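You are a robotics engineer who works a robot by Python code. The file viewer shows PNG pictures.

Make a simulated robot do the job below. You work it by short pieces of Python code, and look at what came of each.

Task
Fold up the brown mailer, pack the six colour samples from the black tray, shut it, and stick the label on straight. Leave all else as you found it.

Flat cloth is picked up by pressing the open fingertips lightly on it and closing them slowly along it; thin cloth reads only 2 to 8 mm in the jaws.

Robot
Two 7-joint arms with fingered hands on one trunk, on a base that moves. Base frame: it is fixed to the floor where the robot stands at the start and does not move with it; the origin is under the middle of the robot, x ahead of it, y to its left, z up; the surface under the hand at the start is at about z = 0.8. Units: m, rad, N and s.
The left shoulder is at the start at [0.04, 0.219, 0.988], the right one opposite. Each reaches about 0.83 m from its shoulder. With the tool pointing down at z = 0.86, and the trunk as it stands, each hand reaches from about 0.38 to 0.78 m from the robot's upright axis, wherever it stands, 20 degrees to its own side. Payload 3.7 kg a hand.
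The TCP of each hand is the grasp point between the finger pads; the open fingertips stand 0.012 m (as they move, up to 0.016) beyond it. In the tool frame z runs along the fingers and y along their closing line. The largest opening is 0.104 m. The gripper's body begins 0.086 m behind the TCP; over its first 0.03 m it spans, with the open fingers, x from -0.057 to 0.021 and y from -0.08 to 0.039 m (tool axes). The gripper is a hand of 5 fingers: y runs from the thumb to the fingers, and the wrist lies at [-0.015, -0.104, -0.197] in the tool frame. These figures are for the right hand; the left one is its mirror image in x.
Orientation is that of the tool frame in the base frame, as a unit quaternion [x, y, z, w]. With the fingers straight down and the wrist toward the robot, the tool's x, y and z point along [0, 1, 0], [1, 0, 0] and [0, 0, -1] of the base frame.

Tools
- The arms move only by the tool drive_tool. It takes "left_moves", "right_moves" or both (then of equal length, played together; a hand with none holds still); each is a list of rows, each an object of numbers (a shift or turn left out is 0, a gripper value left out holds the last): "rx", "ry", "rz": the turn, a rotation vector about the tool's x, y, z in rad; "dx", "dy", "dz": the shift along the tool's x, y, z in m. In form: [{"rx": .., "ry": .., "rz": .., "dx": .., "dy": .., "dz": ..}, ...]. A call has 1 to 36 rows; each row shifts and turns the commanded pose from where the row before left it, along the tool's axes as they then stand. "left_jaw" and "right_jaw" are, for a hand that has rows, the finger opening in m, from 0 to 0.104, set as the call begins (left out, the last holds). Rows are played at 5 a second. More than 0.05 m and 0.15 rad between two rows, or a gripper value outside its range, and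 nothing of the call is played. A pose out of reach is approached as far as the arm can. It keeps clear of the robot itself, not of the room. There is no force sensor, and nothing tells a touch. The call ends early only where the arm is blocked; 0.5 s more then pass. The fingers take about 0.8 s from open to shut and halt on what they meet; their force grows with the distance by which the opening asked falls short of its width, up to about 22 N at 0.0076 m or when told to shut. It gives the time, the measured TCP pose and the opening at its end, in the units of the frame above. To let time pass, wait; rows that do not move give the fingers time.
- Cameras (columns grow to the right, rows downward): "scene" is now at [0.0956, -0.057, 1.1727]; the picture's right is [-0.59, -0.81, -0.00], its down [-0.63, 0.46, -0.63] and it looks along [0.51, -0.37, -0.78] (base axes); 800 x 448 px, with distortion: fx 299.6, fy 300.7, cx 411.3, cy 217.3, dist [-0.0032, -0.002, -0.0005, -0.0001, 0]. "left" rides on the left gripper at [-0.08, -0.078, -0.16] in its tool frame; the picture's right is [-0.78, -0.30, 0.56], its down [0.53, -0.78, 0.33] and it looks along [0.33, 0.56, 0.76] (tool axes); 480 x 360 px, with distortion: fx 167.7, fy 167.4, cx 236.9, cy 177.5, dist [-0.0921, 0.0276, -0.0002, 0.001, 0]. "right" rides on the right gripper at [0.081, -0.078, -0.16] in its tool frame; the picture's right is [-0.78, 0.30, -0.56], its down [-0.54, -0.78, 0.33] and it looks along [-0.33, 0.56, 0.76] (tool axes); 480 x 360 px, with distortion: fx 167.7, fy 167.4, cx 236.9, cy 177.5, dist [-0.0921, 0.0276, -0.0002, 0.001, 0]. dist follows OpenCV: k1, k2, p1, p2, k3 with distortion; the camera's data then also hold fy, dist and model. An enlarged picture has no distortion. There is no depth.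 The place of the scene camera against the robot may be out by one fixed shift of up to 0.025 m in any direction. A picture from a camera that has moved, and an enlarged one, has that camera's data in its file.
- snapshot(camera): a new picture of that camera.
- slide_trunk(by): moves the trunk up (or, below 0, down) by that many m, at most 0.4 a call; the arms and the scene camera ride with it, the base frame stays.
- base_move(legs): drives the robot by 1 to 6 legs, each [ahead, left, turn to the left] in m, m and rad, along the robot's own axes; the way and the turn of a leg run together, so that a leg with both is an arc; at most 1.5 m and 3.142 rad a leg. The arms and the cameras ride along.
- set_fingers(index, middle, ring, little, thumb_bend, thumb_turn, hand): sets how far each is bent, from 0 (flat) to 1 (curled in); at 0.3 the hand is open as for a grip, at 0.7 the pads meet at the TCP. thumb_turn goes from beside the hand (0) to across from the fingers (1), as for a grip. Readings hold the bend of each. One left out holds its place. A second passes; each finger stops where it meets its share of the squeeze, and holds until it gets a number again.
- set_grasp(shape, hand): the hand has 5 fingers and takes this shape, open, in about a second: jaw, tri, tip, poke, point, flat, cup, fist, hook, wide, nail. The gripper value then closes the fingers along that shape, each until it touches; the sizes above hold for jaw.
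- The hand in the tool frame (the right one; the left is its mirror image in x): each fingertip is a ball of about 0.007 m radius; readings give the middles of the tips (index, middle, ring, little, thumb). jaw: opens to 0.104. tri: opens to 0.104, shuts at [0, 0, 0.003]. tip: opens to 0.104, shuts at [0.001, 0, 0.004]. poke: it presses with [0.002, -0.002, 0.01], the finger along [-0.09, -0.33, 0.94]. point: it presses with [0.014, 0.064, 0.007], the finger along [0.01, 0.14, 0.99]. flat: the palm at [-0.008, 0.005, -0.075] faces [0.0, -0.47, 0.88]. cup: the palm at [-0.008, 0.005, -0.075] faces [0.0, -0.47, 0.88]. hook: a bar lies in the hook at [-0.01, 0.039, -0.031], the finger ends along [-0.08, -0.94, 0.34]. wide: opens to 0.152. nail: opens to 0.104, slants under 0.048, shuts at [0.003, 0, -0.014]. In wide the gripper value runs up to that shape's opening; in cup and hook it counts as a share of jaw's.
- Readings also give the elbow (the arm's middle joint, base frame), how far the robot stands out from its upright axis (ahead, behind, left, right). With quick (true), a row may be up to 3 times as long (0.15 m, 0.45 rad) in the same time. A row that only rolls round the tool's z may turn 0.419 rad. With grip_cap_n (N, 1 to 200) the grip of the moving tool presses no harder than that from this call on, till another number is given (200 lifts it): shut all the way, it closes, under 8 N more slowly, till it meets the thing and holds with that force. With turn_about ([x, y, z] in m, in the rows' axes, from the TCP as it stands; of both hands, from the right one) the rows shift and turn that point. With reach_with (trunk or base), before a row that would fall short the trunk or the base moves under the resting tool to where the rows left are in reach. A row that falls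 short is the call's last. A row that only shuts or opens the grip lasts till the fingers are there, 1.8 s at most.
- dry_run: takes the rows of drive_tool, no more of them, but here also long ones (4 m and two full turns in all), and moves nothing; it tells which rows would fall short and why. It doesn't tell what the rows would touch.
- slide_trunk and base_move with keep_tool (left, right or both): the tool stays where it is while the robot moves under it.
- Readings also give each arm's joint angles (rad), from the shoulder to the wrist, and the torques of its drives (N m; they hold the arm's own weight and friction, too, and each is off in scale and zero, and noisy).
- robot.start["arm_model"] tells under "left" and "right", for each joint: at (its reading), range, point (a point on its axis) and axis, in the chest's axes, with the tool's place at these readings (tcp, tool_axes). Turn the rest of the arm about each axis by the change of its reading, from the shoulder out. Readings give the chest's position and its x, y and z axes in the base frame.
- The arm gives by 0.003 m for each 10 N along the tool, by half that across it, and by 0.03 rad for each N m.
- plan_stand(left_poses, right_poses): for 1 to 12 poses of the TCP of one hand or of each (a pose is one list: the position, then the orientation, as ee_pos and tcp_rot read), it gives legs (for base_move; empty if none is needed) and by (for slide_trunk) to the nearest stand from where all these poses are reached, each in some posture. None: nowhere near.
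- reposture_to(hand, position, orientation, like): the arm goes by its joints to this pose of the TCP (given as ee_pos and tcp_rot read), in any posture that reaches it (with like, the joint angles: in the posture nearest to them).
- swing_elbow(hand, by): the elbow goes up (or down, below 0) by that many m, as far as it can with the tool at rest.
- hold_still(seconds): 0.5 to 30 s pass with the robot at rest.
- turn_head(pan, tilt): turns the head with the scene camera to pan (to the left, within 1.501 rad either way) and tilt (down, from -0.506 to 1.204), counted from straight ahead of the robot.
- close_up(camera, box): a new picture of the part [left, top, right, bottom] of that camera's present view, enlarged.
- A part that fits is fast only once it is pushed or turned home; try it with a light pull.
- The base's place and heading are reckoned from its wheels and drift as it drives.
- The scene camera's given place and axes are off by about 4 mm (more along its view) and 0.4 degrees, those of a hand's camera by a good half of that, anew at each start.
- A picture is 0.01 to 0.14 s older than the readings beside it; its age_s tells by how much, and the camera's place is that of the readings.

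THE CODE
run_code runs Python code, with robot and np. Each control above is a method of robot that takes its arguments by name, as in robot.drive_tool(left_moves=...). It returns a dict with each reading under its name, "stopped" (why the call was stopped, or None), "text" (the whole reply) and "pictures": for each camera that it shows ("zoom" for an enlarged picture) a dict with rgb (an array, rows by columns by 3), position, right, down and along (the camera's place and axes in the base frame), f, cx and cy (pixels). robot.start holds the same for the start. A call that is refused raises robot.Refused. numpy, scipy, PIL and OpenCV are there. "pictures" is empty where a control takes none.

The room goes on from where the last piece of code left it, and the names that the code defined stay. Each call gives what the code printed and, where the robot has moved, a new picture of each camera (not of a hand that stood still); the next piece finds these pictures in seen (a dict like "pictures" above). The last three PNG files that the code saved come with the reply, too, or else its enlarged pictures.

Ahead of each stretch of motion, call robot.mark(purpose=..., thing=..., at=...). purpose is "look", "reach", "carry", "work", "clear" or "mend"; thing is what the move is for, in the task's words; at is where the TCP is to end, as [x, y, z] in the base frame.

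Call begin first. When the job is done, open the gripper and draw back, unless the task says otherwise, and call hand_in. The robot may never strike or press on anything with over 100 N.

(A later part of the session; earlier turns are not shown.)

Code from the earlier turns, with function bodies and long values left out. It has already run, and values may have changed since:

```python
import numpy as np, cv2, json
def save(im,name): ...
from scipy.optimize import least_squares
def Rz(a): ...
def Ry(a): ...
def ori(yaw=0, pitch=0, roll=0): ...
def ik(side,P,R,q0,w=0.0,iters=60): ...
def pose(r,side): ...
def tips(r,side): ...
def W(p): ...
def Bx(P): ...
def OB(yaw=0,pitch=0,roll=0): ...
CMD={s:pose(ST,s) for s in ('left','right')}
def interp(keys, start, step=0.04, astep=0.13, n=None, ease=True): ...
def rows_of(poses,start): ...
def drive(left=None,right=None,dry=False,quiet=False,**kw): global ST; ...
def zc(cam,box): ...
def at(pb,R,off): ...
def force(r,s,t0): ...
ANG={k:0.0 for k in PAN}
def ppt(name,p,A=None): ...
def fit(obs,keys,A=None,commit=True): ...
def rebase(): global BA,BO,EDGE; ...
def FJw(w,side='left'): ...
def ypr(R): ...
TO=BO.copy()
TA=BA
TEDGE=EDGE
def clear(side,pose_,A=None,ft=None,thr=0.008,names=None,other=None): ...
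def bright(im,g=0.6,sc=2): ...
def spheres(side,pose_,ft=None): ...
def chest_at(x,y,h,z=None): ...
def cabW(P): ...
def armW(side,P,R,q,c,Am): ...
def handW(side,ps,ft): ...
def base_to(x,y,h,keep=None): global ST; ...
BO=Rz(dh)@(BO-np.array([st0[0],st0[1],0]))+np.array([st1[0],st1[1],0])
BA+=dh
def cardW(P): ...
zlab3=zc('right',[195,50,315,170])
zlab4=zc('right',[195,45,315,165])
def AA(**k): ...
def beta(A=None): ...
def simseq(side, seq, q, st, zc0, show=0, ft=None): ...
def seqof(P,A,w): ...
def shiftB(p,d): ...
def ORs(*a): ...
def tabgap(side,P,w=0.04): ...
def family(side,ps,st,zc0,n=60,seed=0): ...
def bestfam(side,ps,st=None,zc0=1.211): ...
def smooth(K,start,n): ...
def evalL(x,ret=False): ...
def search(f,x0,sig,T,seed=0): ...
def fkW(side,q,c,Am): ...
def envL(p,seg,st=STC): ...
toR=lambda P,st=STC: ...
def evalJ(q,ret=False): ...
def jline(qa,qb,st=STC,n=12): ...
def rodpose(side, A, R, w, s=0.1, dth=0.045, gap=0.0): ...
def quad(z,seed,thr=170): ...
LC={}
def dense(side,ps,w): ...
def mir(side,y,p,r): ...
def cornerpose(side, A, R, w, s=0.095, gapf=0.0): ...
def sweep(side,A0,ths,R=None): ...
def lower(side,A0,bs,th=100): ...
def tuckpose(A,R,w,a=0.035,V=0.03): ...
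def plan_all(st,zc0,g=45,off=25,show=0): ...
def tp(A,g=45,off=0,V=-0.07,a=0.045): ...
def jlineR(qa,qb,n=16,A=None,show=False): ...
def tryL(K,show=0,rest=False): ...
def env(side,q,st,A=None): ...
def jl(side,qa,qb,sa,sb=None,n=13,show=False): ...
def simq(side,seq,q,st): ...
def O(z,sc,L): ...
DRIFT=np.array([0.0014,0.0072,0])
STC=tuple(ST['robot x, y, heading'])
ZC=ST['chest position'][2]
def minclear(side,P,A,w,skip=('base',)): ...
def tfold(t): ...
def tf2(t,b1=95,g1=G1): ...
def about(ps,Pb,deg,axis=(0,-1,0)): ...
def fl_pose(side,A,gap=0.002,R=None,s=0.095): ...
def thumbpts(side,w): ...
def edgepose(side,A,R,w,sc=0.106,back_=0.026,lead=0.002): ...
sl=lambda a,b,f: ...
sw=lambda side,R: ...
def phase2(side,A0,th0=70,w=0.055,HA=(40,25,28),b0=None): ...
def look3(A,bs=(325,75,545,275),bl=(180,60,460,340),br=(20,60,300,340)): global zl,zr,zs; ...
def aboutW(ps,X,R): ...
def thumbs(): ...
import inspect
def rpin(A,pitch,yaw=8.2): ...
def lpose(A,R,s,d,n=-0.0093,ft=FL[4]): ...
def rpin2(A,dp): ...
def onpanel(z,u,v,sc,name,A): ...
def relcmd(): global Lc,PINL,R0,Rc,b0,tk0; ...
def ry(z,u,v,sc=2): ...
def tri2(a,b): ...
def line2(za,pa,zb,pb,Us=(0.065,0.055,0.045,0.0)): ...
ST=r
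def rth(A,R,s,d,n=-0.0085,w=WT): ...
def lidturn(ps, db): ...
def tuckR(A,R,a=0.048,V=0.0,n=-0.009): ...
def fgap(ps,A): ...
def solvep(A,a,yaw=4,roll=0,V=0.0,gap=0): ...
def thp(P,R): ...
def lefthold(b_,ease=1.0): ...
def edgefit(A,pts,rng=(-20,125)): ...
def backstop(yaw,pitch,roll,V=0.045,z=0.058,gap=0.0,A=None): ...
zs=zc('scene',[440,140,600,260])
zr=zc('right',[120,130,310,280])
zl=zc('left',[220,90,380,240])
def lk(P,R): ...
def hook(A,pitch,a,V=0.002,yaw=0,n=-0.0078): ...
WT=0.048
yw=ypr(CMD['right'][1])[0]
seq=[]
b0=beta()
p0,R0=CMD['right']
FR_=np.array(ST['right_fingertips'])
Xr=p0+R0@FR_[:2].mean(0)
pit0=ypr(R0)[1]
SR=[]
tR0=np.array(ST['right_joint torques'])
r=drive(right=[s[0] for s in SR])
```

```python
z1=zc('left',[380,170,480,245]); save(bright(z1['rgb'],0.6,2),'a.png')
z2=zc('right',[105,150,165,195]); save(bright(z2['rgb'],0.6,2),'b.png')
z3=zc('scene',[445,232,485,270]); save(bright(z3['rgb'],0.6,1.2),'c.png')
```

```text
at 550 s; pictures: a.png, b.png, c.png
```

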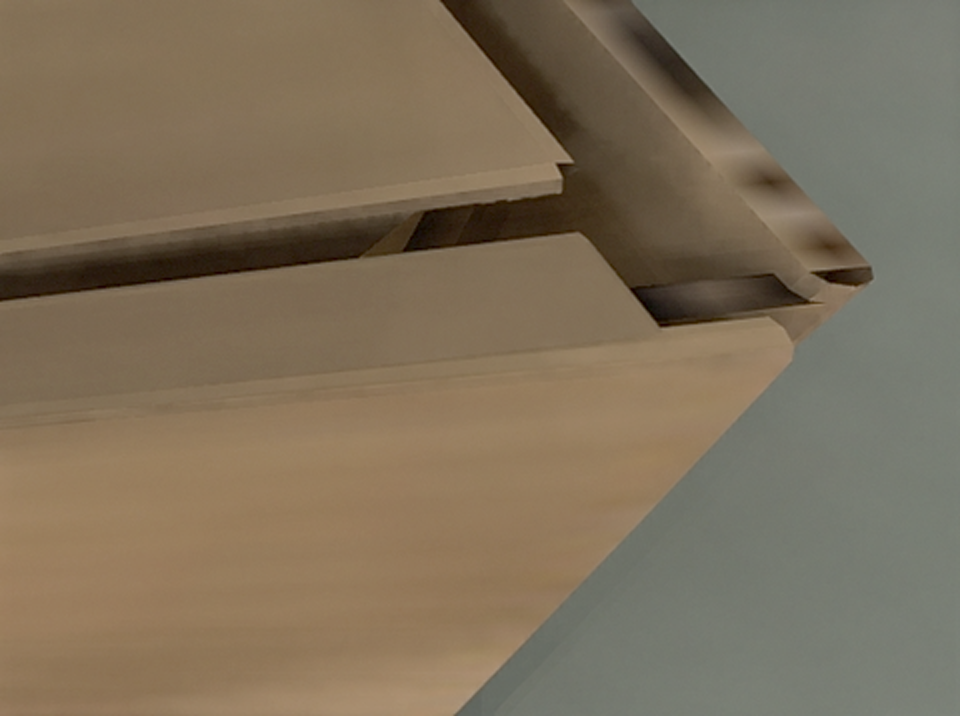

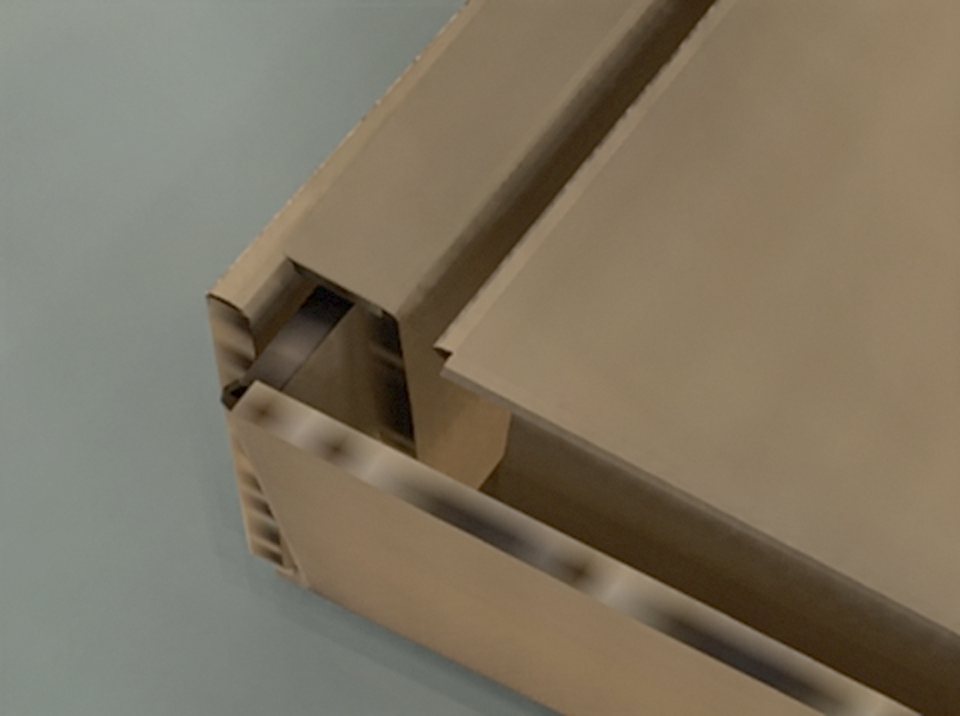

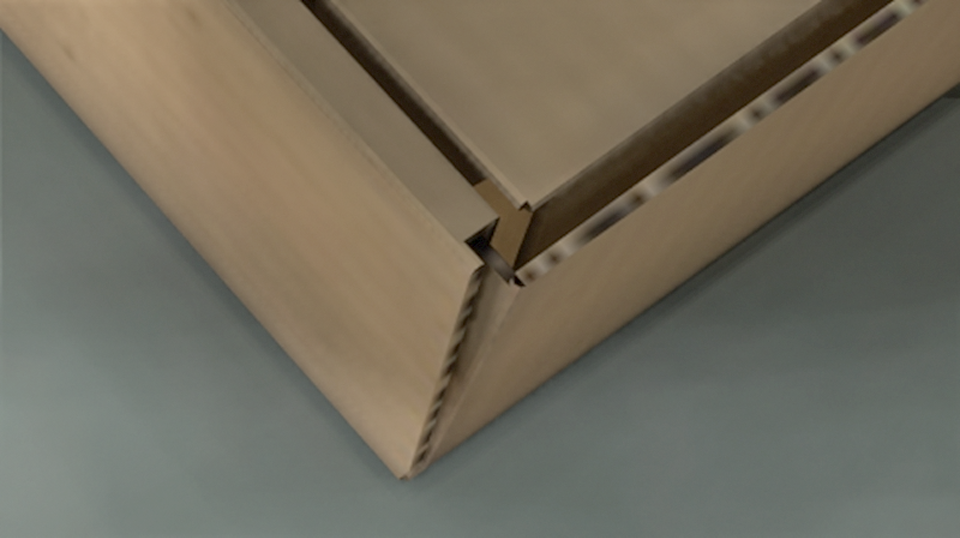

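```python
def tri3(L):
    M=np.zeros((3,3)); b=np.zeros(3)
    for o,d in L: Q=np.eye(3)-np.outer(d,d); M+=Q; b+=Q@o
    X=np.linalg.solve(M,b); return X,[round(np.linalg.norm(np.cross(X-o,d))*1000,1) for o,d in L]
for nm,a,b,c in (('lid',(555,163),(452,353),(527,203)),('wall in',(581,232),(397,316),(499,218)),('wall out',(660,326),(287,257),(466,242))):
    X,e=tri3([ry(z1,*a),ry(z2,*b),ry(z3,*c,1.2)]); print(nm,(X*1000).round(1),e)
print(force(r,'right',tR0))
```

```text
lid [-79.6 113.2  76.4] [np.float64(0.7), np.float64(0.8), np.float64(1.2)]
wall in [-78.9 117.4  75.3] [np.float64(0.7), np.float64(0.9), np.float64(1.1)]
wall out [-79.1 124.   75.8] [np.float64(0.6), np.float64(0.8), np.float64(1.0)]
[10.1  0.2 -2.5]
at 550 s; pictures: none, as the robot has not moved
```

```python
obs=O(zs,2,[(598,774,'base',(-0.079,0.126)),(795,184,'B',(0.1525,-0.123))])+O(z1,2,[(555,163,'lid',(0.3065,0.115)),(660,326,'TL',(-0.0765,0.2))])+O(z2,2,[(452,353,'lid',(0.3065,0.115)),(287,257,'TL',(-0.0765,0.2))])+O(zl,2.5,[(990,760,'base',(-0.079,0.126)),(718,132,'F',(-0.1525,-0.123))])+O(zr,2.5,[(887,600,'F',(-0.1525,-0.123))])
A=fit(obs,['x','y','yaw','B','F'],AA(beta=0,tuck=86,DL=88,DR=88),commit=False); A['lid']=180-A['B']; ANG.update(A); rebase()
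print(LC); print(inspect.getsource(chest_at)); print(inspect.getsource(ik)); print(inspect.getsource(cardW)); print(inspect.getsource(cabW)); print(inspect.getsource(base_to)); print(DRIFT,TO,TA,TEDGE)
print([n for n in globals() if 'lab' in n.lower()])
```

```text
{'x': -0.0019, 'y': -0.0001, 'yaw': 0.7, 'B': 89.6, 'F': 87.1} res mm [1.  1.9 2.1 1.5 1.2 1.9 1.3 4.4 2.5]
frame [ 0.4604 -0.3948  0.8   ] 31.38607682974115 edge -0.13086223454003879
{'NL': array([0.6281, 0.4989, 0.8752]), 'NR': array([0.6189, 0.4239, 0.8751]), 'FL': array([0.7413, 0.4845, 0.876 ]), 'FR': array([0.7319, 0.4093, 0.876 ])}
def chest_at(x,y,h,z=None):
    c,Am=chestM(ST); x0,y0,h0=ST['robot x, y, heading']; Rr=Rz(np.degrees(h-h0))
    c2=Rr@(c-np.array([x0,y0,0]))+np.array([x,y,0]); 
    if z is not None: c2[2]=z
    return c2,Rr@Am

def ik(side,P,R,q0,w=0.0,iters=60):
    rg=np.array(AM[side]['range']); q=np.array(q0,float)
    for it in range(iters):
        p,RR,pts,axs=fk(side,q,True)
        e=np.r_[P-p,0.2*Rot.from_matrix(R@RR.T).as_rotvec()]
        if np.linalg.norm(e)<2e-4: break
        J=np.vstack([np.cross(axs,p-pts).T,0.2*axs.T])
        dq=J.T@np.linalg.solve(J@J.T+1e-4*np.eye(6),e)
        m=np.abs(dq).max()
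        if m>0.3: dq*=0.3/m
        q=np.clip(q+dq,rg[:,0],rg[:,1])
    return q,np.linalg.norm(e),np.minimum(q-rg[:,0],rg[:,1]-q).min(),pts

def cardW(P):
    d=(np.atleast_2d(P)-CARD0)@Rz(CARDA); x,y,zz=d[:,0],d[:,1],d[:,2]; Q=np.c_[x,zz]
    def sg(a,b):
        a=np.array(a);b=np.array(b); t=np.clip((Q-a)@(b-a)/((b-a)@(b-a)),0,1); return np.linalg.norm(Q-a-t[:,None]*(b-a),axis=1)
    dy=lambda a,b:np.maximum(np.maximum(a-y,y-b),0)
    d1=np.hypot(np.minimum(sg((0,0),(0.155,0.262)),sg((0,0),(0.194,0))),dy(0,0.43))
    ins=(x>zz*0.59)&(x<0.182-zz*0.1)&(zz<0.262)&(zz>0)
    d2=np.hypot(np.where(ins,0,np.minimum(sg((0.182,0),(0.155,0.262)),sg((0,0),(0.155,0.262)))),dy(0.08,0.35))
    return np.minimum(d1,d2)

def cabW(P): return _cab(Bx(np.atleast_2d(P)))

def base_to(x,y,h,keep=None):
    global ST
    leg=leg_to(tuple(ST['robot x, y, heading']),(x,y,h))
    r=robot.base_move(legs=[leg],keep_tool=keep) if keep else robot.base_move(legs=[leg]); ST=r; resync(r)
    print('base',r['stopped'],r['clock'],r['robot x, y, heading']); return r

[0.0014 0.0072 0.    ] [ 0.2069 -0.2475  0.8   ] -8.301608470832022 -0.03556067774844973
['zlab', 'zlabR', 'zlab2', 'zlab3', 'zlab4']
at 550 s; pictures: none, as the robot has not moved
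```

```python
for n in ('zlab','zlabR','zlab2','zlab3','zlab4'): z=globals()[n]; print(n,z['rgb'].shape,np.round(z['position'],3))
z5=zc('scene',[85,110,195,185]); save(bright(z5['rgb'],0.8,1.5),'a.png')
save(bright(zlab3['rgb'],0.8,1.5),'b.png'); save(bright(zlab4['rgb'],0.8,1.5),'c.png')
```

```text
zlab (448, 800, 3) [0.158 0.259 1.398]
zlabR (358, 480, 3) [ 0.328 -0.376  1.087]
zlab2 (358, 480, 3) [0.472 0.186 1.018]
zlab3 (358, 480, 3) [0.608 0.204 1.018]
zlab4 (358, 480, 3) [0.606 0.204 1.008]
at 550 s; pictures: a.png, b.png, c.png
```

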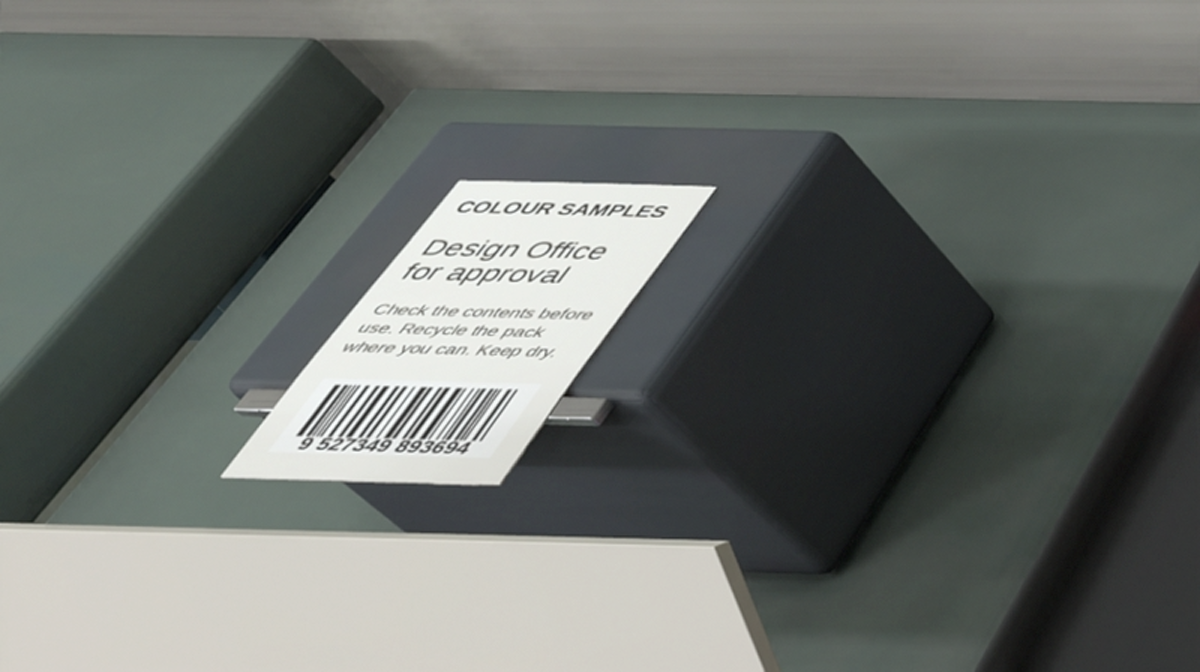

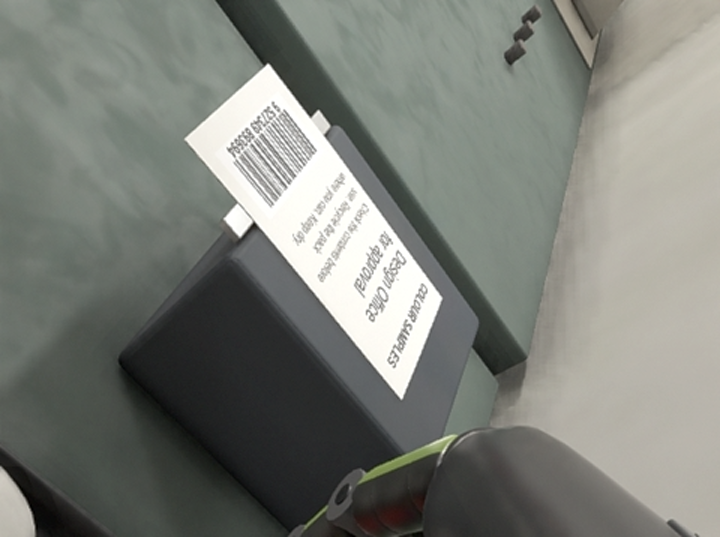

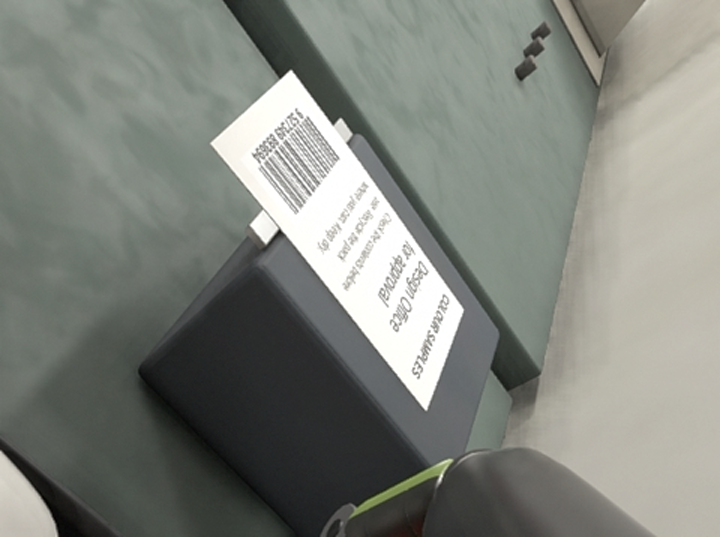

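```python
z6=zc('scene',[60,250,210,320]); save(bright(z6['rgb'],0.9,1.5),'a.png')
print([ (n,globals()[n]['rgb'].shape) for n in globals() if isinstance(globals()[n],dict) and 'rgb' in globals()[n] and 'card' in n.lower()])
```

```text
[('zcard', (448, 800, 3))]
at 550 s; pictures: a.png
```

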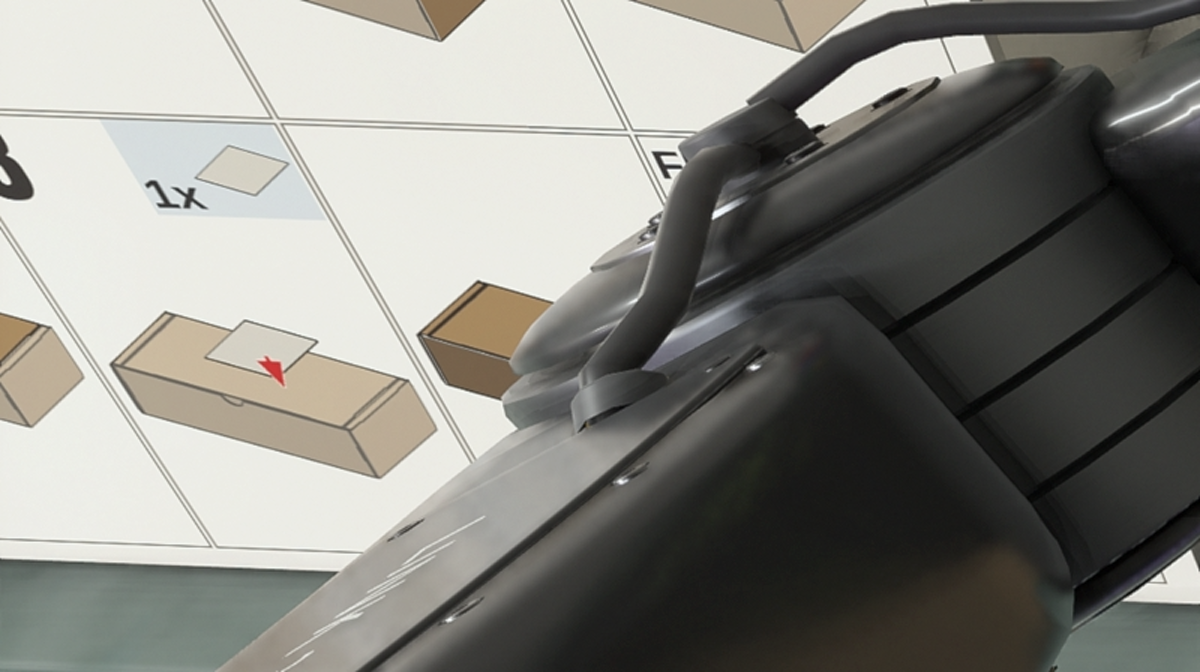

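```python
LCc=np.mean(list(LC.values()),0)+DRIFT; LYAW=-7.2; print(LCc)
PINL_=np.array([-0.057+0.0135,-0.038+0.016,0.0]); TPC=np.array([0,0,0.003])
def handL(Pl,Rl,yr,pit,roll=0):
    R=Rl@ori(yr,pit,roll); return (Pl+Rl@PINL_-R@TPC,R)
def labelon(phi,BO_=None,BA_=None,V=-0.02,dz=0.0):
    BO_=BO if BO_ is None else BO_; BA_=BA if BA_ is None else BA_
    Rl=Rz(BA_)@Ry(phi); far=BO_+Rz(BA_)@np.array([0.057,V,0.0785+dz]); return far-Rl@np.array([0.057,0,0]),Rl
def best_ik(side,ps,st,zc0,n=10,seeds=()):
    c,Am=chest_at(*st,zc0); out=[]; rs=np.random.RandomState(1)
    S=list(seeds)+[[rs.uniform(0.2,1.4),rs.uniform(0.2,1.3),rs.uniform(-1.6,0.0),1.3,rs.uniform(-1,1),rs.uniform(-1,1.5),rs.uniform(0,1.5)] for i in range(n)]
    for qq in S:
        q,e,m,pw,seg,rad=armW(side,ps[0],ps[1],qq,c,Am)
        if e<1e-3: out.append((round(m,2),round((cardW(seg)-rad).min(),3),round((cabW(seg)-rad).min(),3),round((seg[:,2]-rad).min()-0.8,3),round(seg[:,1].min()-0.06+0.93,2),q.round(2),pw[3].round(2)))
    out=[o for o in out if o[3]>0.02 and o[2]>0.03]
    return max(out,key=lambda o:o[0]) if out else None
for yr,pit in ((78,62),(70,62)):
  ps=handL(*labelon(30),yr,pit); print('place',yr,pit,ypr(ps[1]),Bx(ps[0]).round(3),'wrist',(ps[0]+ps[1]@[-0.015,-0.104,-0.197]).round(3))
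  for st in ((-0.03,-0.21,-0.08),(0.0,-0.19,0.0),(0.01,-0.19,0.3),(0.01,-0.19,0.6),(0.01,-0.19,0.9)):
    for zc0 in (1.1,1.2):
        print('  ',st,zc0,best_ik('right',ps,st,zc0))
```

```text
[0.6814 0.4613 0.8756]
place 78 62 [76.2 55.2 29.3] [-0.03  -0.045  0.13 ] wrist [ 0.55  -0.651  0.947]
   (-0.03, -0.21, -0.08) 1.1 None
   (-0.03, -0.21, -0.08) 1.2 None
   (0.0, -0.19, 0.0) 1.1 (np.float64(0.11), np.float64(0.606), np.float64(0.225), np.float64(0.101), np.float64(0.22), array([ 1.31,  0.79, -1.67,  0.76,  0.01,  1.89,  1.75]), array([ 0.27, -0.62,  1.04]))
   (0.0, -0.19, 0.0) 1.2 None
   (0.01, -0.19, 0.3) 1.1 (np.float64(0.24), np.float64(0.554), np.float64(0.3), np.float64(0.101), np.float64(0.21), array([ 0.99,  1.36, -1.38,  1.17, -0.  ,  1.77,  1.69]), array([ 0.28, -0.66,  1.06]))
   (0.01, -0.19, 0.3) 1.2 (np.float64(0.15), np.float64(0.573), np.float64(0.3), np.float64(0.101), np.float64(0.22), array([ 0.83,  1.16, -1.4 ,  0.89, -0.04,  1.86,  1.48]), array([ 0.3 , -0.62,  1.11]))
   (0.01, -0.19, 0.6) 1.1 (np.float64(0.19), np.float64(0.496), np.float64(0.362), np.float64(0.102), np.float64(0.22), array([ 1.96,  1.9 , -2.3 ,  1.29, -0.09,  1.82,  1.7 ]), array([ 0.28, -0.64,  1.06]))
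   (0.01, -0.19, 0.6) 1.2 (np.float64(0.13), np.float64(0.515), np.float64(0.362), np.float64(0.101), np.float64(0.22), array([-0.56,  1.39, -0.21,  1.03,  0.07,  1.87,  1.31]), array([ 0.33, -0.61,  1.14]))
   (0.01, -0.19, 0.9) 1.1 None
   (0.01, -0.19, 0.9) 1.2 None
place 70 62 [67.2 50.8 28. ] [-0.03  -0.044  0.13 ] wrist [ 0.524 -0.659  0.962]
   (-0.03, -0.21, -0.08) 1.1 (np.float64(0.23), np.float64(0.648), np.float64(0.174), np.float64(0.117), np.float64(0.21), array([ 1.37,  0.63, -1.73,  0.65,  0.02,  1.78,  1.75]), array([ 0.24, -0.62,  1.04]))
   (-0.03, -0.21, -0.08) 1.2 None
   (0.0, -0.19, 0.0) 1.1 (np.float64(0.33), np.float64(0.606), np.float64(0.225), np.float64(0.117), np.float64(0.21), array([ 1.34,  0.93, -1.68,  0.97, -0.02,  1.68,  1.74]), array([ 0.24, -0.65,  1.05]))
   (0.0, -0.19, 0.0) 1.2 (np.float64(0.2), np.float64(0.628), np.float64(0.225), np.float64(0.117), np.float64(0.21), array([ 1.14,  0.74, -1.65,  0.64, -0.05,  1.81,  1.56]), array([ 0.27, -0.61,  1.1 ]))
   (0.01, -0.19, 0.3) 1.1 (np.float64(0.4), np.float64(0.554), np.float64(0.3), np.float64(0.117), np.float64(0.2), array([ 0.94,  1.46, -1.33,  1.3 , -0.  ,  1.6 ,  1.66]), array([ 0.25, -0.67,  1.07]))
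   (0.01, -0.19, 0.3) 1.2 (np.float64(0.34), np.float64(0.573), np.float64(0.3), np.float64(0.117), np.float64(0.21), array([ 0.76,  1.28, -1.35,  1.07, -0.01,  1.66,  1.46]), array([ 0.28, -0.65,  1.13]))
   (0.01, -0.19, 0.6) 1.1 (np.float64(0.32), np.float64(0.496), np.float64(0.362), np.float64(0.117), np.float64(0.21), array([ 1.93,  2.02, -2.17,  1.4 , -0.18,  1.69,  1.76]), array([ 0.24, -0.65,  1.05]))
   (0.01, -0.19, 0.6) 1.2 (np.float64(0.25), np.float64(0.515), np.float64(0.362), np.float64(0.117), np.float64(0.21), array([ 0.83,  1.61, -1.93,  1.17,  0.36,  1.76,  1.08]), array([ 0.35, -0.61,  1.19]))
   (0.01, -0.19, 0.9) 1.1 (np.float64(0.12), np.float64(0.432), np.float64(0.416), np.float64(0.117), np.float64(0.21), array([ 1.04,  2.14, -2.16,  1.33,  0.34,  1.89,  1.14]), array([ 0.34, -0.57,  1.17]))
   (0.01, -0.19, 0.9) 1.2 (np.float64(0.01), np.float64(0.451), np.float64(0.411), np.float64(0.117), np.float64(0.21), array([-1.14,  0.79,  0.85,  1.1 , -0.32,  1.89,  1.53]), array([ 0.28, -0.59,  1.1 ]))
at 550 s; pictures: none, as the robot has not moved
```

```python
LR=Rz(LYAW)
def boxd(P,c,h,R=np.eye(3)):
    L=np.abs((np.atleast_2d(P)-c)@R)-h; return np.linalg.norm(np.maximum(L,0),axis=1)+np.minimum(L.max(1),0)
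def dispW(P,Lc=None,R=None):
    Lc=LCc if Lc is None else Lc; R=LR if R is None else R
    d1=boxd(P,Lc+R@[0.031,0,-0.0383],np.array([0.055,0.064,0.0377]),R); d2=boxd(P,Lc+R@[-0.028,0,-0.0028],np.array([0.0045,0.052,0.0022]),R); return np.minimum(d1,d2)
def handclear(ps,w,fn,side='right',skip=()):
    C,r_,nm=handW(side,ps,FJw(w,side)); d=fn(C)-r_; o={}
    for a,n in zip(d,nm):
        if n not in skip and (n not in o or a<o[n]): o[n]=a
    return {k:round(v*1000) for k,v in o.items() if v<0.03}
tableW=lambda P:P[:,2]-0.814
for yr in (62,70,78):
  for pit in (58,64):
    ps=handL(LCc,LR,yr,pit)
    print(yr,pit,'card',handclear(ps,0.03,cardW),'disp open',handclear(ps,0.03,dispW),'shut',handclear(ps,0.001,dispW),'table',handclear(ps,0.03,tableW))
print()
lidW=lambda P:boxd(P,W((0,0,0.039)),np.array([0.083,0.127,0.0395]),Rz(BA))
for phi in (15,20,25,30):
    ps=handL(*labelon(phi),70,62); print(phi,handclear(ps,0.001,lidW),handclear(ps,0.014,lidW))
print()
for st in ((0.01,-0.19,0.3),(0.01,-0.19,0.2),(0.015,-0.15,0.3)):
  for yw,pit in ((-45,25),(-60,25),(-30,30)):
    for U in (0.045,-0.045):
        ps=(W((U,-0.02,0.087)),OB(yw,pit,0)); print(st,yw,pit,U,best_ik('left',ps,st,1.1,6))
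```

```text
62 58 card {'cam': -33, 'wrist': 30} disp open {'f0': 23, 'tip0': 15, 'f1': 25, 'tip1': 12, 'f2': 25, 'tip2': 14, 'f3': 30, 'tip3': 22, 'th': 18, 'tip4': 14} shut {'f0': 16, 'tip0': 9, 'f1': 15, 'tip1': -1, 'f2': 15, 'tip2': 2, 'f3': 19, 'tip3': 9, 'th': 12, 'tip4': 6} table {}
62 64 card {'cam': -33, 'wrist': 27} disp open {'f0': 25, 'tip0': 16, 'f1': 26, 'tip1': 13, 'f2': 26, 'tip2': 15, 'f3': 29, 'tip3': 21, 'th': 19, 'tip4': 14} shut {'f0': 17, 'tip0': 9, 'f1': 15, 'tip1': 0, 'f2': 15, 'tip2': 2, 'f3': 18, 'tip3': 8, 'th': 12, 'tip4': 5} table {'cam': 26, 'wrist': 11}
70 58 card {'cam': -16} disp open {'f0': 24, 'tip0': 16, 'f1': 25, 'tip1': 12, 'f2': 25, 'tip2': 14, 'f3': 30, 'tip3': 22, 'th': 15, 'tip4': 13} shut {'f0': 16, 'tip0': 9, 'f1': 15, 'tip1': -1, 'f2': 15, 'tip2': 2, 'f3': 19, 'tip3': 9, 'th': 10, 'tip4': 5} table {}
70 64 card {'cam': -18} disp open {'f0': 25, 'tip0': 17, 'f1': 26, 'tip1': 13, 'f2': 26, 'tip2': 15, 'f3': 29, 'tip3': 21, 'th': 16, 'tip4': 13} shut {'f0': 17, 'tip0': 10, 'f1': 15, 'tip1': 0, 'f2': 15, 'tip2': 2, 'f3': 18, 'tip3': 8, 'th': 10, 'tip4': 5} table {'cam': 26, 'wrist': 11}
78 58 card {'cam': 7} disp open {'f0': 25, 'tip0': 17, 'f1': 25, 'tip1': 12, 'f2': 25, 'tip2': 14, 'f3': 30, 'tip3': 22, 'th': 12, 'tip4': 12} shut {'f0': 17, 'tip0': 10, 'f1': 15, 'tip1': -1, 'f2': 15, 'tip2': 2, 'f3': 19, 'tip3': 9, 'th': 7, 'tip4': 4} table {}
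78 64 card {'cam': 5} disp open {'f0': 25, 'tip0': 18, 'f1': 26, 'tip1': 13, 'f2': 26, 'tip2': 15, 'f3': 29, 'tip3': 21, 'th': 14, 'tip4': 12} shut {'f0': 17, 'tip0': 10, 'f1': 15, 'tip1': 0, 'f2': 15, 'tip2': 2, 'f3': 18, 'tip3': 8, 'th': 7, 'tip4': 4} table {'cam': 26, 'wrist': 11}

15 {'tip0': 26, 'tip1': 22, 'tip2': 20, 'tip3': 24, 'th': 9, 'tip4': 11} {'tip1': 27, 'tip2': 25, 'tip3': 29, 'th': 6, 'tip4': 6}
20 {'tip1': 29, 'tip2': 26, 'tip3': 29, 'th': 19, 'tip4': 20} {'th': 15, 'tip4': 15}
25 {'th': 28, 'tip4': 29} {'th': 24, 'tip4': 24}
30 {} {}

(0.01, -0.19, 0.3) -45 25 0.045 None
(0.01, -0.19, 0.3) -45 25 -0.045 None
(0.01, -0.19, 0.3) -60 25 0.045 (np.float64(0.05), np.float64(0.13), np.float64(0.483), np.float64(0.125), np.float64(0.58), array([ 1.16, -0.35, -1.47,  1.36,  0.25, -1.05,  1.04]), array([ 0.28, -0.01,  0.99]))
(0.01, -0.19, 0.3) -60 25 -0.045 None
(0.01, -0.19, 0.3) -30 30 0.045 None
(0.01, -0.19, 0.3) -30 30 -0.045 None
(0.01, -0.19, 0.2) -45 25 0.045 (np.float64(0.03), np.float64(0.16), np.float64(0.494), np.float64(0.117), np.float64(0.54), array([ 1.12, -0.37, -1.45,  1.37,  0.08, -1.37,  1.24]), array([ 0.29, -0.05,  0.98]))
(0.01, -0.19, 0.2) -45 25 -0.045 None
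(0.01, -0.19, 0.2) -60 25 0.045 (np.float64(0.16), np.float64(0.118), np.float64(0.494), np.float64(0.124), np.float64(0.58), array([ 1.17, -0.24, -1.45,  1.45,  0.23, -1.11,  1.1 ]), array([ 0.3 , -0.  ,  0.98]))
(0.01, -0.19, 0.2) -60 25 -0.045 (np.float64(0.02), np.float64(0.163), np.float64(0.488), np.float64(0.109), np.float64(0.53), array([ 1.09, -0.38, -1.51,  1.53,  0.12, -1.31,  1.17]), array([ 0.29, -0.05,  0.97]))
(0.01, -0.19, 0.2) -30 30 0.045 None
(0.01, -0.19, 0.2) -30 30 -0.045 None
(0.015, -0.15, 0.3) -45 25 0.045 None
(0.015, -0.15, 0.3) -45 25 -0.045 None
(0.015, -0.15, 0.3) -60 25 0.045 None
(0.015, -0.15, 0.3) -60 25 -0.045 None
(0.015, -0.15, 0.3) -30 30 0.045 None
(0.015, -0.15, 0.3) -30 30 -0.045 None
at 550 s; pictures: none, as the robot has not moved
```

```python
import time; t0=time.time()
qRn=[1.0,1.0,-1.4,1.3,0,1.3,1.6]; qLn=[0.8,0.1,-1.1,1.6,0.2,-1.0,0.8]
def ik1(side,ps,st,zc0,q):
    c,Am=chest_at(*st,zc0); q,e,m,pw,seg,rad=armW(side,ps[0],ps[1],q,c,Am); return (m if e<1e-3 else -e),(cardW(seg)-rad).min(),(cabW(seg)-rad).min(),q
for bo,ba in (((0.46,-0.395),10),((0.46,-0.395),-8),((0.44,-0.36),5),((0.44,-0.34),-8),((0.44,-0.32),-20),((0.40,-0.38),-8)):
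  B_=np.array([*bo,0.8]); out=[]
  for st in ((-0.02,-0.19,-0.1),(0.01,-0.19,-0.1),(0.01,-0.19,0.05),(0.01,-0.19,0.2),(0.015,-0.12,0.0)):
    ps=handL(*labelon(22,B_,ba),83,60); mr,_,cb,q=ik1('right',ps,st,1.12,qRn)
    ml=max(min(ik1('left',(B_+Rz(ba)@[U,-0.02,0.087],Rz(ba)@ori(yw,25,0)),st,1.12,qLn)[0] for U in (0.045,-0.045)) for yw in (-25,-45))
    out.append('%.2f/%.2f(q6 %.2f)'%(mr,ml,q[5]))
  print(bo,ba,out)
print(time.time()-t0)
```

```text
(0.46, -0.395) 10 ['0.42/0.34(q6 1.58)', '0.49/0.32(q6 1.51)', '0.53/0.20(q6 1.47)', '0.53/0.09(q6 1.47)', '0.29/0.04(q6 1.72)']
(0.46, -0.395) -8 ['0.91/0.48(q6 1.10)', '0.94/0.49(q6 1.07)', '0.86/0.32(q6 1.09)', '0.79/0.16(q6 1.16)', '0.70/0.16(q6 1.30)']
(0.44, -0.36) 5 ['0.71/0.48(q6 1.29)', '0.76/0.46(q6 1.25)', '0.78/0.35(q6 1.23)', '0.76/0.24(q6 1.25)', '0.55/0.18(q6 1.45)']
(0.44, -0.34) -8 ['0.87/0.46(q6 0.91)', '0.76/0.40(q6 0.88)', '0.66/0.49(q6 0.90)', '0.59/0.34(q6 0.99)', '0.85/0.34(q6 1.12)']
(0.44, -0.32) -20 ['0.61/0.45(q6 0.56)', '0.51/0.36(q6 0.56)', '0.43/0.48(q6 0.65)', '0.36/0.43(q6 0.82)', '0.58/0.44(q6 0.84)']
(0.4, -0.38) -8 ['0.82/0.47(q6 1.00)', '0.72/0.40(q6 0.99)', '0.64/0.38(q6 1.04)', '0.58/0.25(q6 1.15)', '0.75/0.22(q6 1.25)']
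0.6710598468780518
at 550 s; pictures: none, as the robot has not moved
```

```python
CL,rL,nL=spheres('left',pose(ST,'left')); iF=[i for i,n in enumerate(nL) if n in('f0','tip0')]; iT=[i for i,n in enumerate(nL) if n in('th','tip4')]
HB=np.array([0.0815,0.1272,0.039])
def bd(C,x,y,th): return boxd(C,np.array([x,y,0.039]),HB,Rz(th))
sol=[]; x0=np.zeros(2)
for th in (-4,-10,-16,-22,-28,-33):
    o=least_squares(lambda v:[(bd(CL[iF],*v,th)-rL[iF]).min()*1000,(bd(CL[iT],*v,th)-rL[iT]).min()*1000],x0+[-0.003,0.003],diff_step=None,x_scale=0.01); x0=o.x; sol.append((th,*x0))
    other=[i for i in range(len(nL)) if i not in iF+iT]; Ci=(CL[iF[-1]]-[*x0,0])@Rz(th); Ct=(CL[iT[-1]]-[*x0,0])@Rz(th)
    print(th,x0.round(4),o.fun.round(2),'other',(bd(CL[other],*x0,th)-rL[other]).min().round(3),'idx',Ci.round(3),'thumb',Ct.round(3),W((*x0,0)).round(3))
RP=Rz(-9)@ori(0,12,8); p0,R0=CMD['right']; FR_=np.array(ST['right_fingertips'])
def thw(Pb,R): return at(Pb,R,FR_[4])
push=[thw(np.array([x,y,0])+Rz(th)@[-0.058,-0.1272-0.0075,0.042],RP) for th,x,y in sol]
K=[shiftB((p0,sl(R0,RP,0.12)),(0,-0.02,0.018)),thw((-0.082,-0.10,0.108),sl(R0,RP,0.6)),thw((-0.063,-0.148,0.08),sl(R0,RP,0.95)),thw((-0.058,-0.143,0.046),RP)]
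P=[shiftB(CMD['right'],(0,0,-0.0015)),shiftB(CMD['right'],(0,0,-0.0027)),shiftB(CMD['right'],(0,0,-0.0027))]; P+=smooth(K,CMD['right'],9); n1=len(P); P+=interp(push,P[-1],n=9)
for i,ps in enumerate(P):
    C,r_,nm=spheres('right',ps,FR_)
    if i<n1: d=bd(C,0,0,0)-r_
    else:
        j=np.argmin([np.linalg.norm(ps[0]-q[0]) for q in push]); d=bd(C,sol[j][1],sol[j][2],sol[j][0])-r_
    oth=[k for k,n in enumerate(nm) if n not in('tip4',)]; k=oth[np.argmin(d[oth])]
    print(i,Bx(ps[0]+ps[1]@FR_[4]).round(3),'thumb %.0f'%(d[nm.index('tip4')]*1000),nm[k],round(d[k]*1000))
print(simseq('right',seqof(P,ANG,WT),np.array(ST['right_joint angles']),STC,ZC,4))
```

```text
-4 [-0.0069  0.017 ] [-0.  0.] other 0.022 idx [0.09  0.035 0.059] thumb [0.054 0.135 0.036] [ 0.446 -0.384  0.8  ]
-10 [-0.011   0.0227] [-0.  0.] other 0.022 idx [0.091 0.04  0.059] thumb [0.044 0.135 0.036] [ 0.439 -0.381  0.8  ]
-16 [-0.0152  0.028 ] [0. 0.] other 0.022 idx [0.092 0.045 0.059] thumb [0.035 0.135 0.036] [ 0.433 -0.379  0.8  ]
-22 [-0.0197  0.0329] [0. 0.] other 0.022 idx [0.093 0.052 0.059] thumb [0.027 0.135 0.036] [ 0.426 -0.377  0.8  ]
-28 [-0.0246  0.0379] [0. 0.] other 0.021 idx [0.094 0.059 0.059] thumb [0.019 0.135 0.036] [ 0.42  -0.375  0.8  ]
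-33 [-0.0291  0.0422] [0. 0.] other 0.02 idx [0.094 0.066 0.059] thumb [0.014 0.135 0.036] [ 0.414 -0.374  0.8  ]
0 [-0.089  0.006  0.088] thumb 4 tip1 -3
1 [-0.089  0.006  0.086] thumb 3 tip1 -5
2 [-0.089  0.006  0.086] thumb 3 tip1 -5
3 [-0.089 -0.004  0.099] thumb 14 tip1 10
4 [-0.088 -0.025  0.113] thumb 27 tip1 25
5 [-0.088 -0.049  0.116] thumb 30 tip1 31
6 [-0.086 -0.075  0.112] thumb 27 tip1 30
7 [-0.082 -0.101  0.108] thumb 22 tip0 29
8 [-0.075 -0.127  0.104] thumb 18 th 29
9 [-0.067 -0.145  0.093] thumb 15 th 21
10 [-0.06  -0.147  0.065] thumb 12 th 7
11 [-0.058 -0.143  0.046] thumb 8 th -1
12 [-0.062 -0.135  0.045] thumb 21 th 12
13 [-0.071 -0.12   0.043] thumb 6 th -2
14 [-0.082 -0.107  0.042] thumb -6 th -12
15 [-0.096 -0.096  0.042] thumb -3 th -10
16 [-0.109 -0.084  0.042] thumb -1 th -6
17 [-0.122 -0.072  0.042] thumb 1 th -3
18 [-0.134 -0.059  0.042] thumb 2 th 0
19 [-0.145 -0.046  0.042] thumb 2 th 1
20 [-0.151 -0.039  0.042] thumb -0 th -2
0 e0.000 m0.53 card0.517 cab0.171 lid0.181 tab0.247 sw0.37 dq0.01 el [ 0.14 -0.69  1.11] [ 0.94  0.95 -1.22  1.98  0.95 -1.01  0.42]
4 e0.000 m0.53 card0.536 cab0.171 lid0.206 tab0.260 sw0.37 dq0.06 el [ 0.12 -0.7   1.12] [ 0.95  1.02 -1.16  1.99  0.94 -0.99  0.51]
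8 e0.000 m0.73 card0.594 cab0.171 lid0.189 tab0.243 sw0.41 dq0.10 el [ 0.1  -0.71  1.12] [ 0.86  1.07 -1.07  1.79  0.76 -0.81  0.8 ]
12 e0.000 m0.83 card0.590 cab0.171 lid0.130 tab0.177 sw0.44 dq0.03 el [ 0.1  -0.69  1.08] [ 0.7   0.98 -1.03  1.68  0.45 -0.74  1.09]
16 e0.000 m0.57 card0.575 cab0.171 lid0.158 tab0.174 sw0.38 dq0.06 el [ 0.06 -0.71  1.09] [ 0.53  1.1  -0.99  1.94  0.28 -0.81  1.28]
20 e0.000 m0.37 card0.566 cab0.171 lid0.189 tab0.174 sw0.33 dq0.03 el [ 0.03 -0.72  1.1 ] [ 0.39  1.19 -0.98  2.15  0.11 -0.88  1.45]
(array([ 0.3857,  1.1906, -0.9761,  2.1464,  0.1139, -0.8799,  1.4465]), 'err 0.0002 marg 0.37 card 0.517 cab 0.171 lid 0.128 table 0.174 sw 0.33 dq 0.12')
at 550 s; pictures: none, as the robot has not moved
```

```python
RP=Rz(-9)@ori(0,12,12)
push=[thw(np.array([x,y,0])+Rz(th)@[-0.058,-0.1272-0.0085,0.042],RP) for th,x,y in sol]
K=[shiftB((p0,sl(R0,RP,0.12)),(0,-0.02,0.016)),thw((-0.082,-0.10,0.106),sl(R0,RP,0.6)),thw((-0.062,-0.150,0.08),sl(R0,RP,0.95)),thw((-0.058,-0.148,0.046),RP)]
Pp=[shiftB(CMD['right'],(0,0,-0.0015)),shiftB(CMD['right'],(0,0,-0.0027)),shiftB(CMD['right'],(0,0,-0.0027))]; P1=smooth(K,CMD['right'],9); P2=interp(push,P1[-1],n=9)
robot.mark(purpose='work',thing='lid of the mailer',at=Pp[-1][0].round(4).tolist())
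r=drive(right=Pp,quiet=True); print(Bx(tips(r,'right'))[:2,2],((pose(r,'right')[0]-CMD['right'][0])*1000).round(1))
z1=zc('left',[380,170,480,245]); z2=zc('right',[105,150,165,195]); save(np.hstack([bright(z1['rgb'],0.6,1.5),bright(z2['rgb'],0.6,1.5)]),'c.png')
robot.mark(purpose='work',thing='shut mailer, turned square for the label',at=P2[-1][0].round(4).tolist())
r=drive(right=P1+P2)
zs=zc('scene',[400,130,600,310]); zl=zc('left',[180,40,480,320]); save(bright(zs['rgb'],0.8,2),'a.png'); save(bright(zl['rgb'],0.7,2.5),'b.png')
```

```text
[0.0821 0.0815] [-2.5 -0.5  1.1]
t 555.1
right tcp [-0.1321 -0.0625  0.051 ] meas-cmd mm [-3.1 -1.6 -0.2] rot [-0.008  0.002  0.002] w 0.0493 elbow [-0.551 -0.056  0.3  ] q [ 0.32  1.22 -0.92  2.14  0.12 -0.79  1.48]
   tips [[-0.1046, -0.0779, 0.0552], [-0.115, -0.0914, 0.0512], [-0.1276, -0.1043, 0.0519], [-0.1383, -0.116, 0.0603], [-0.1556, -0.0415, 0.0416]]
at 555 s; pictures: scene, right, c.png, a.png, b.png
```

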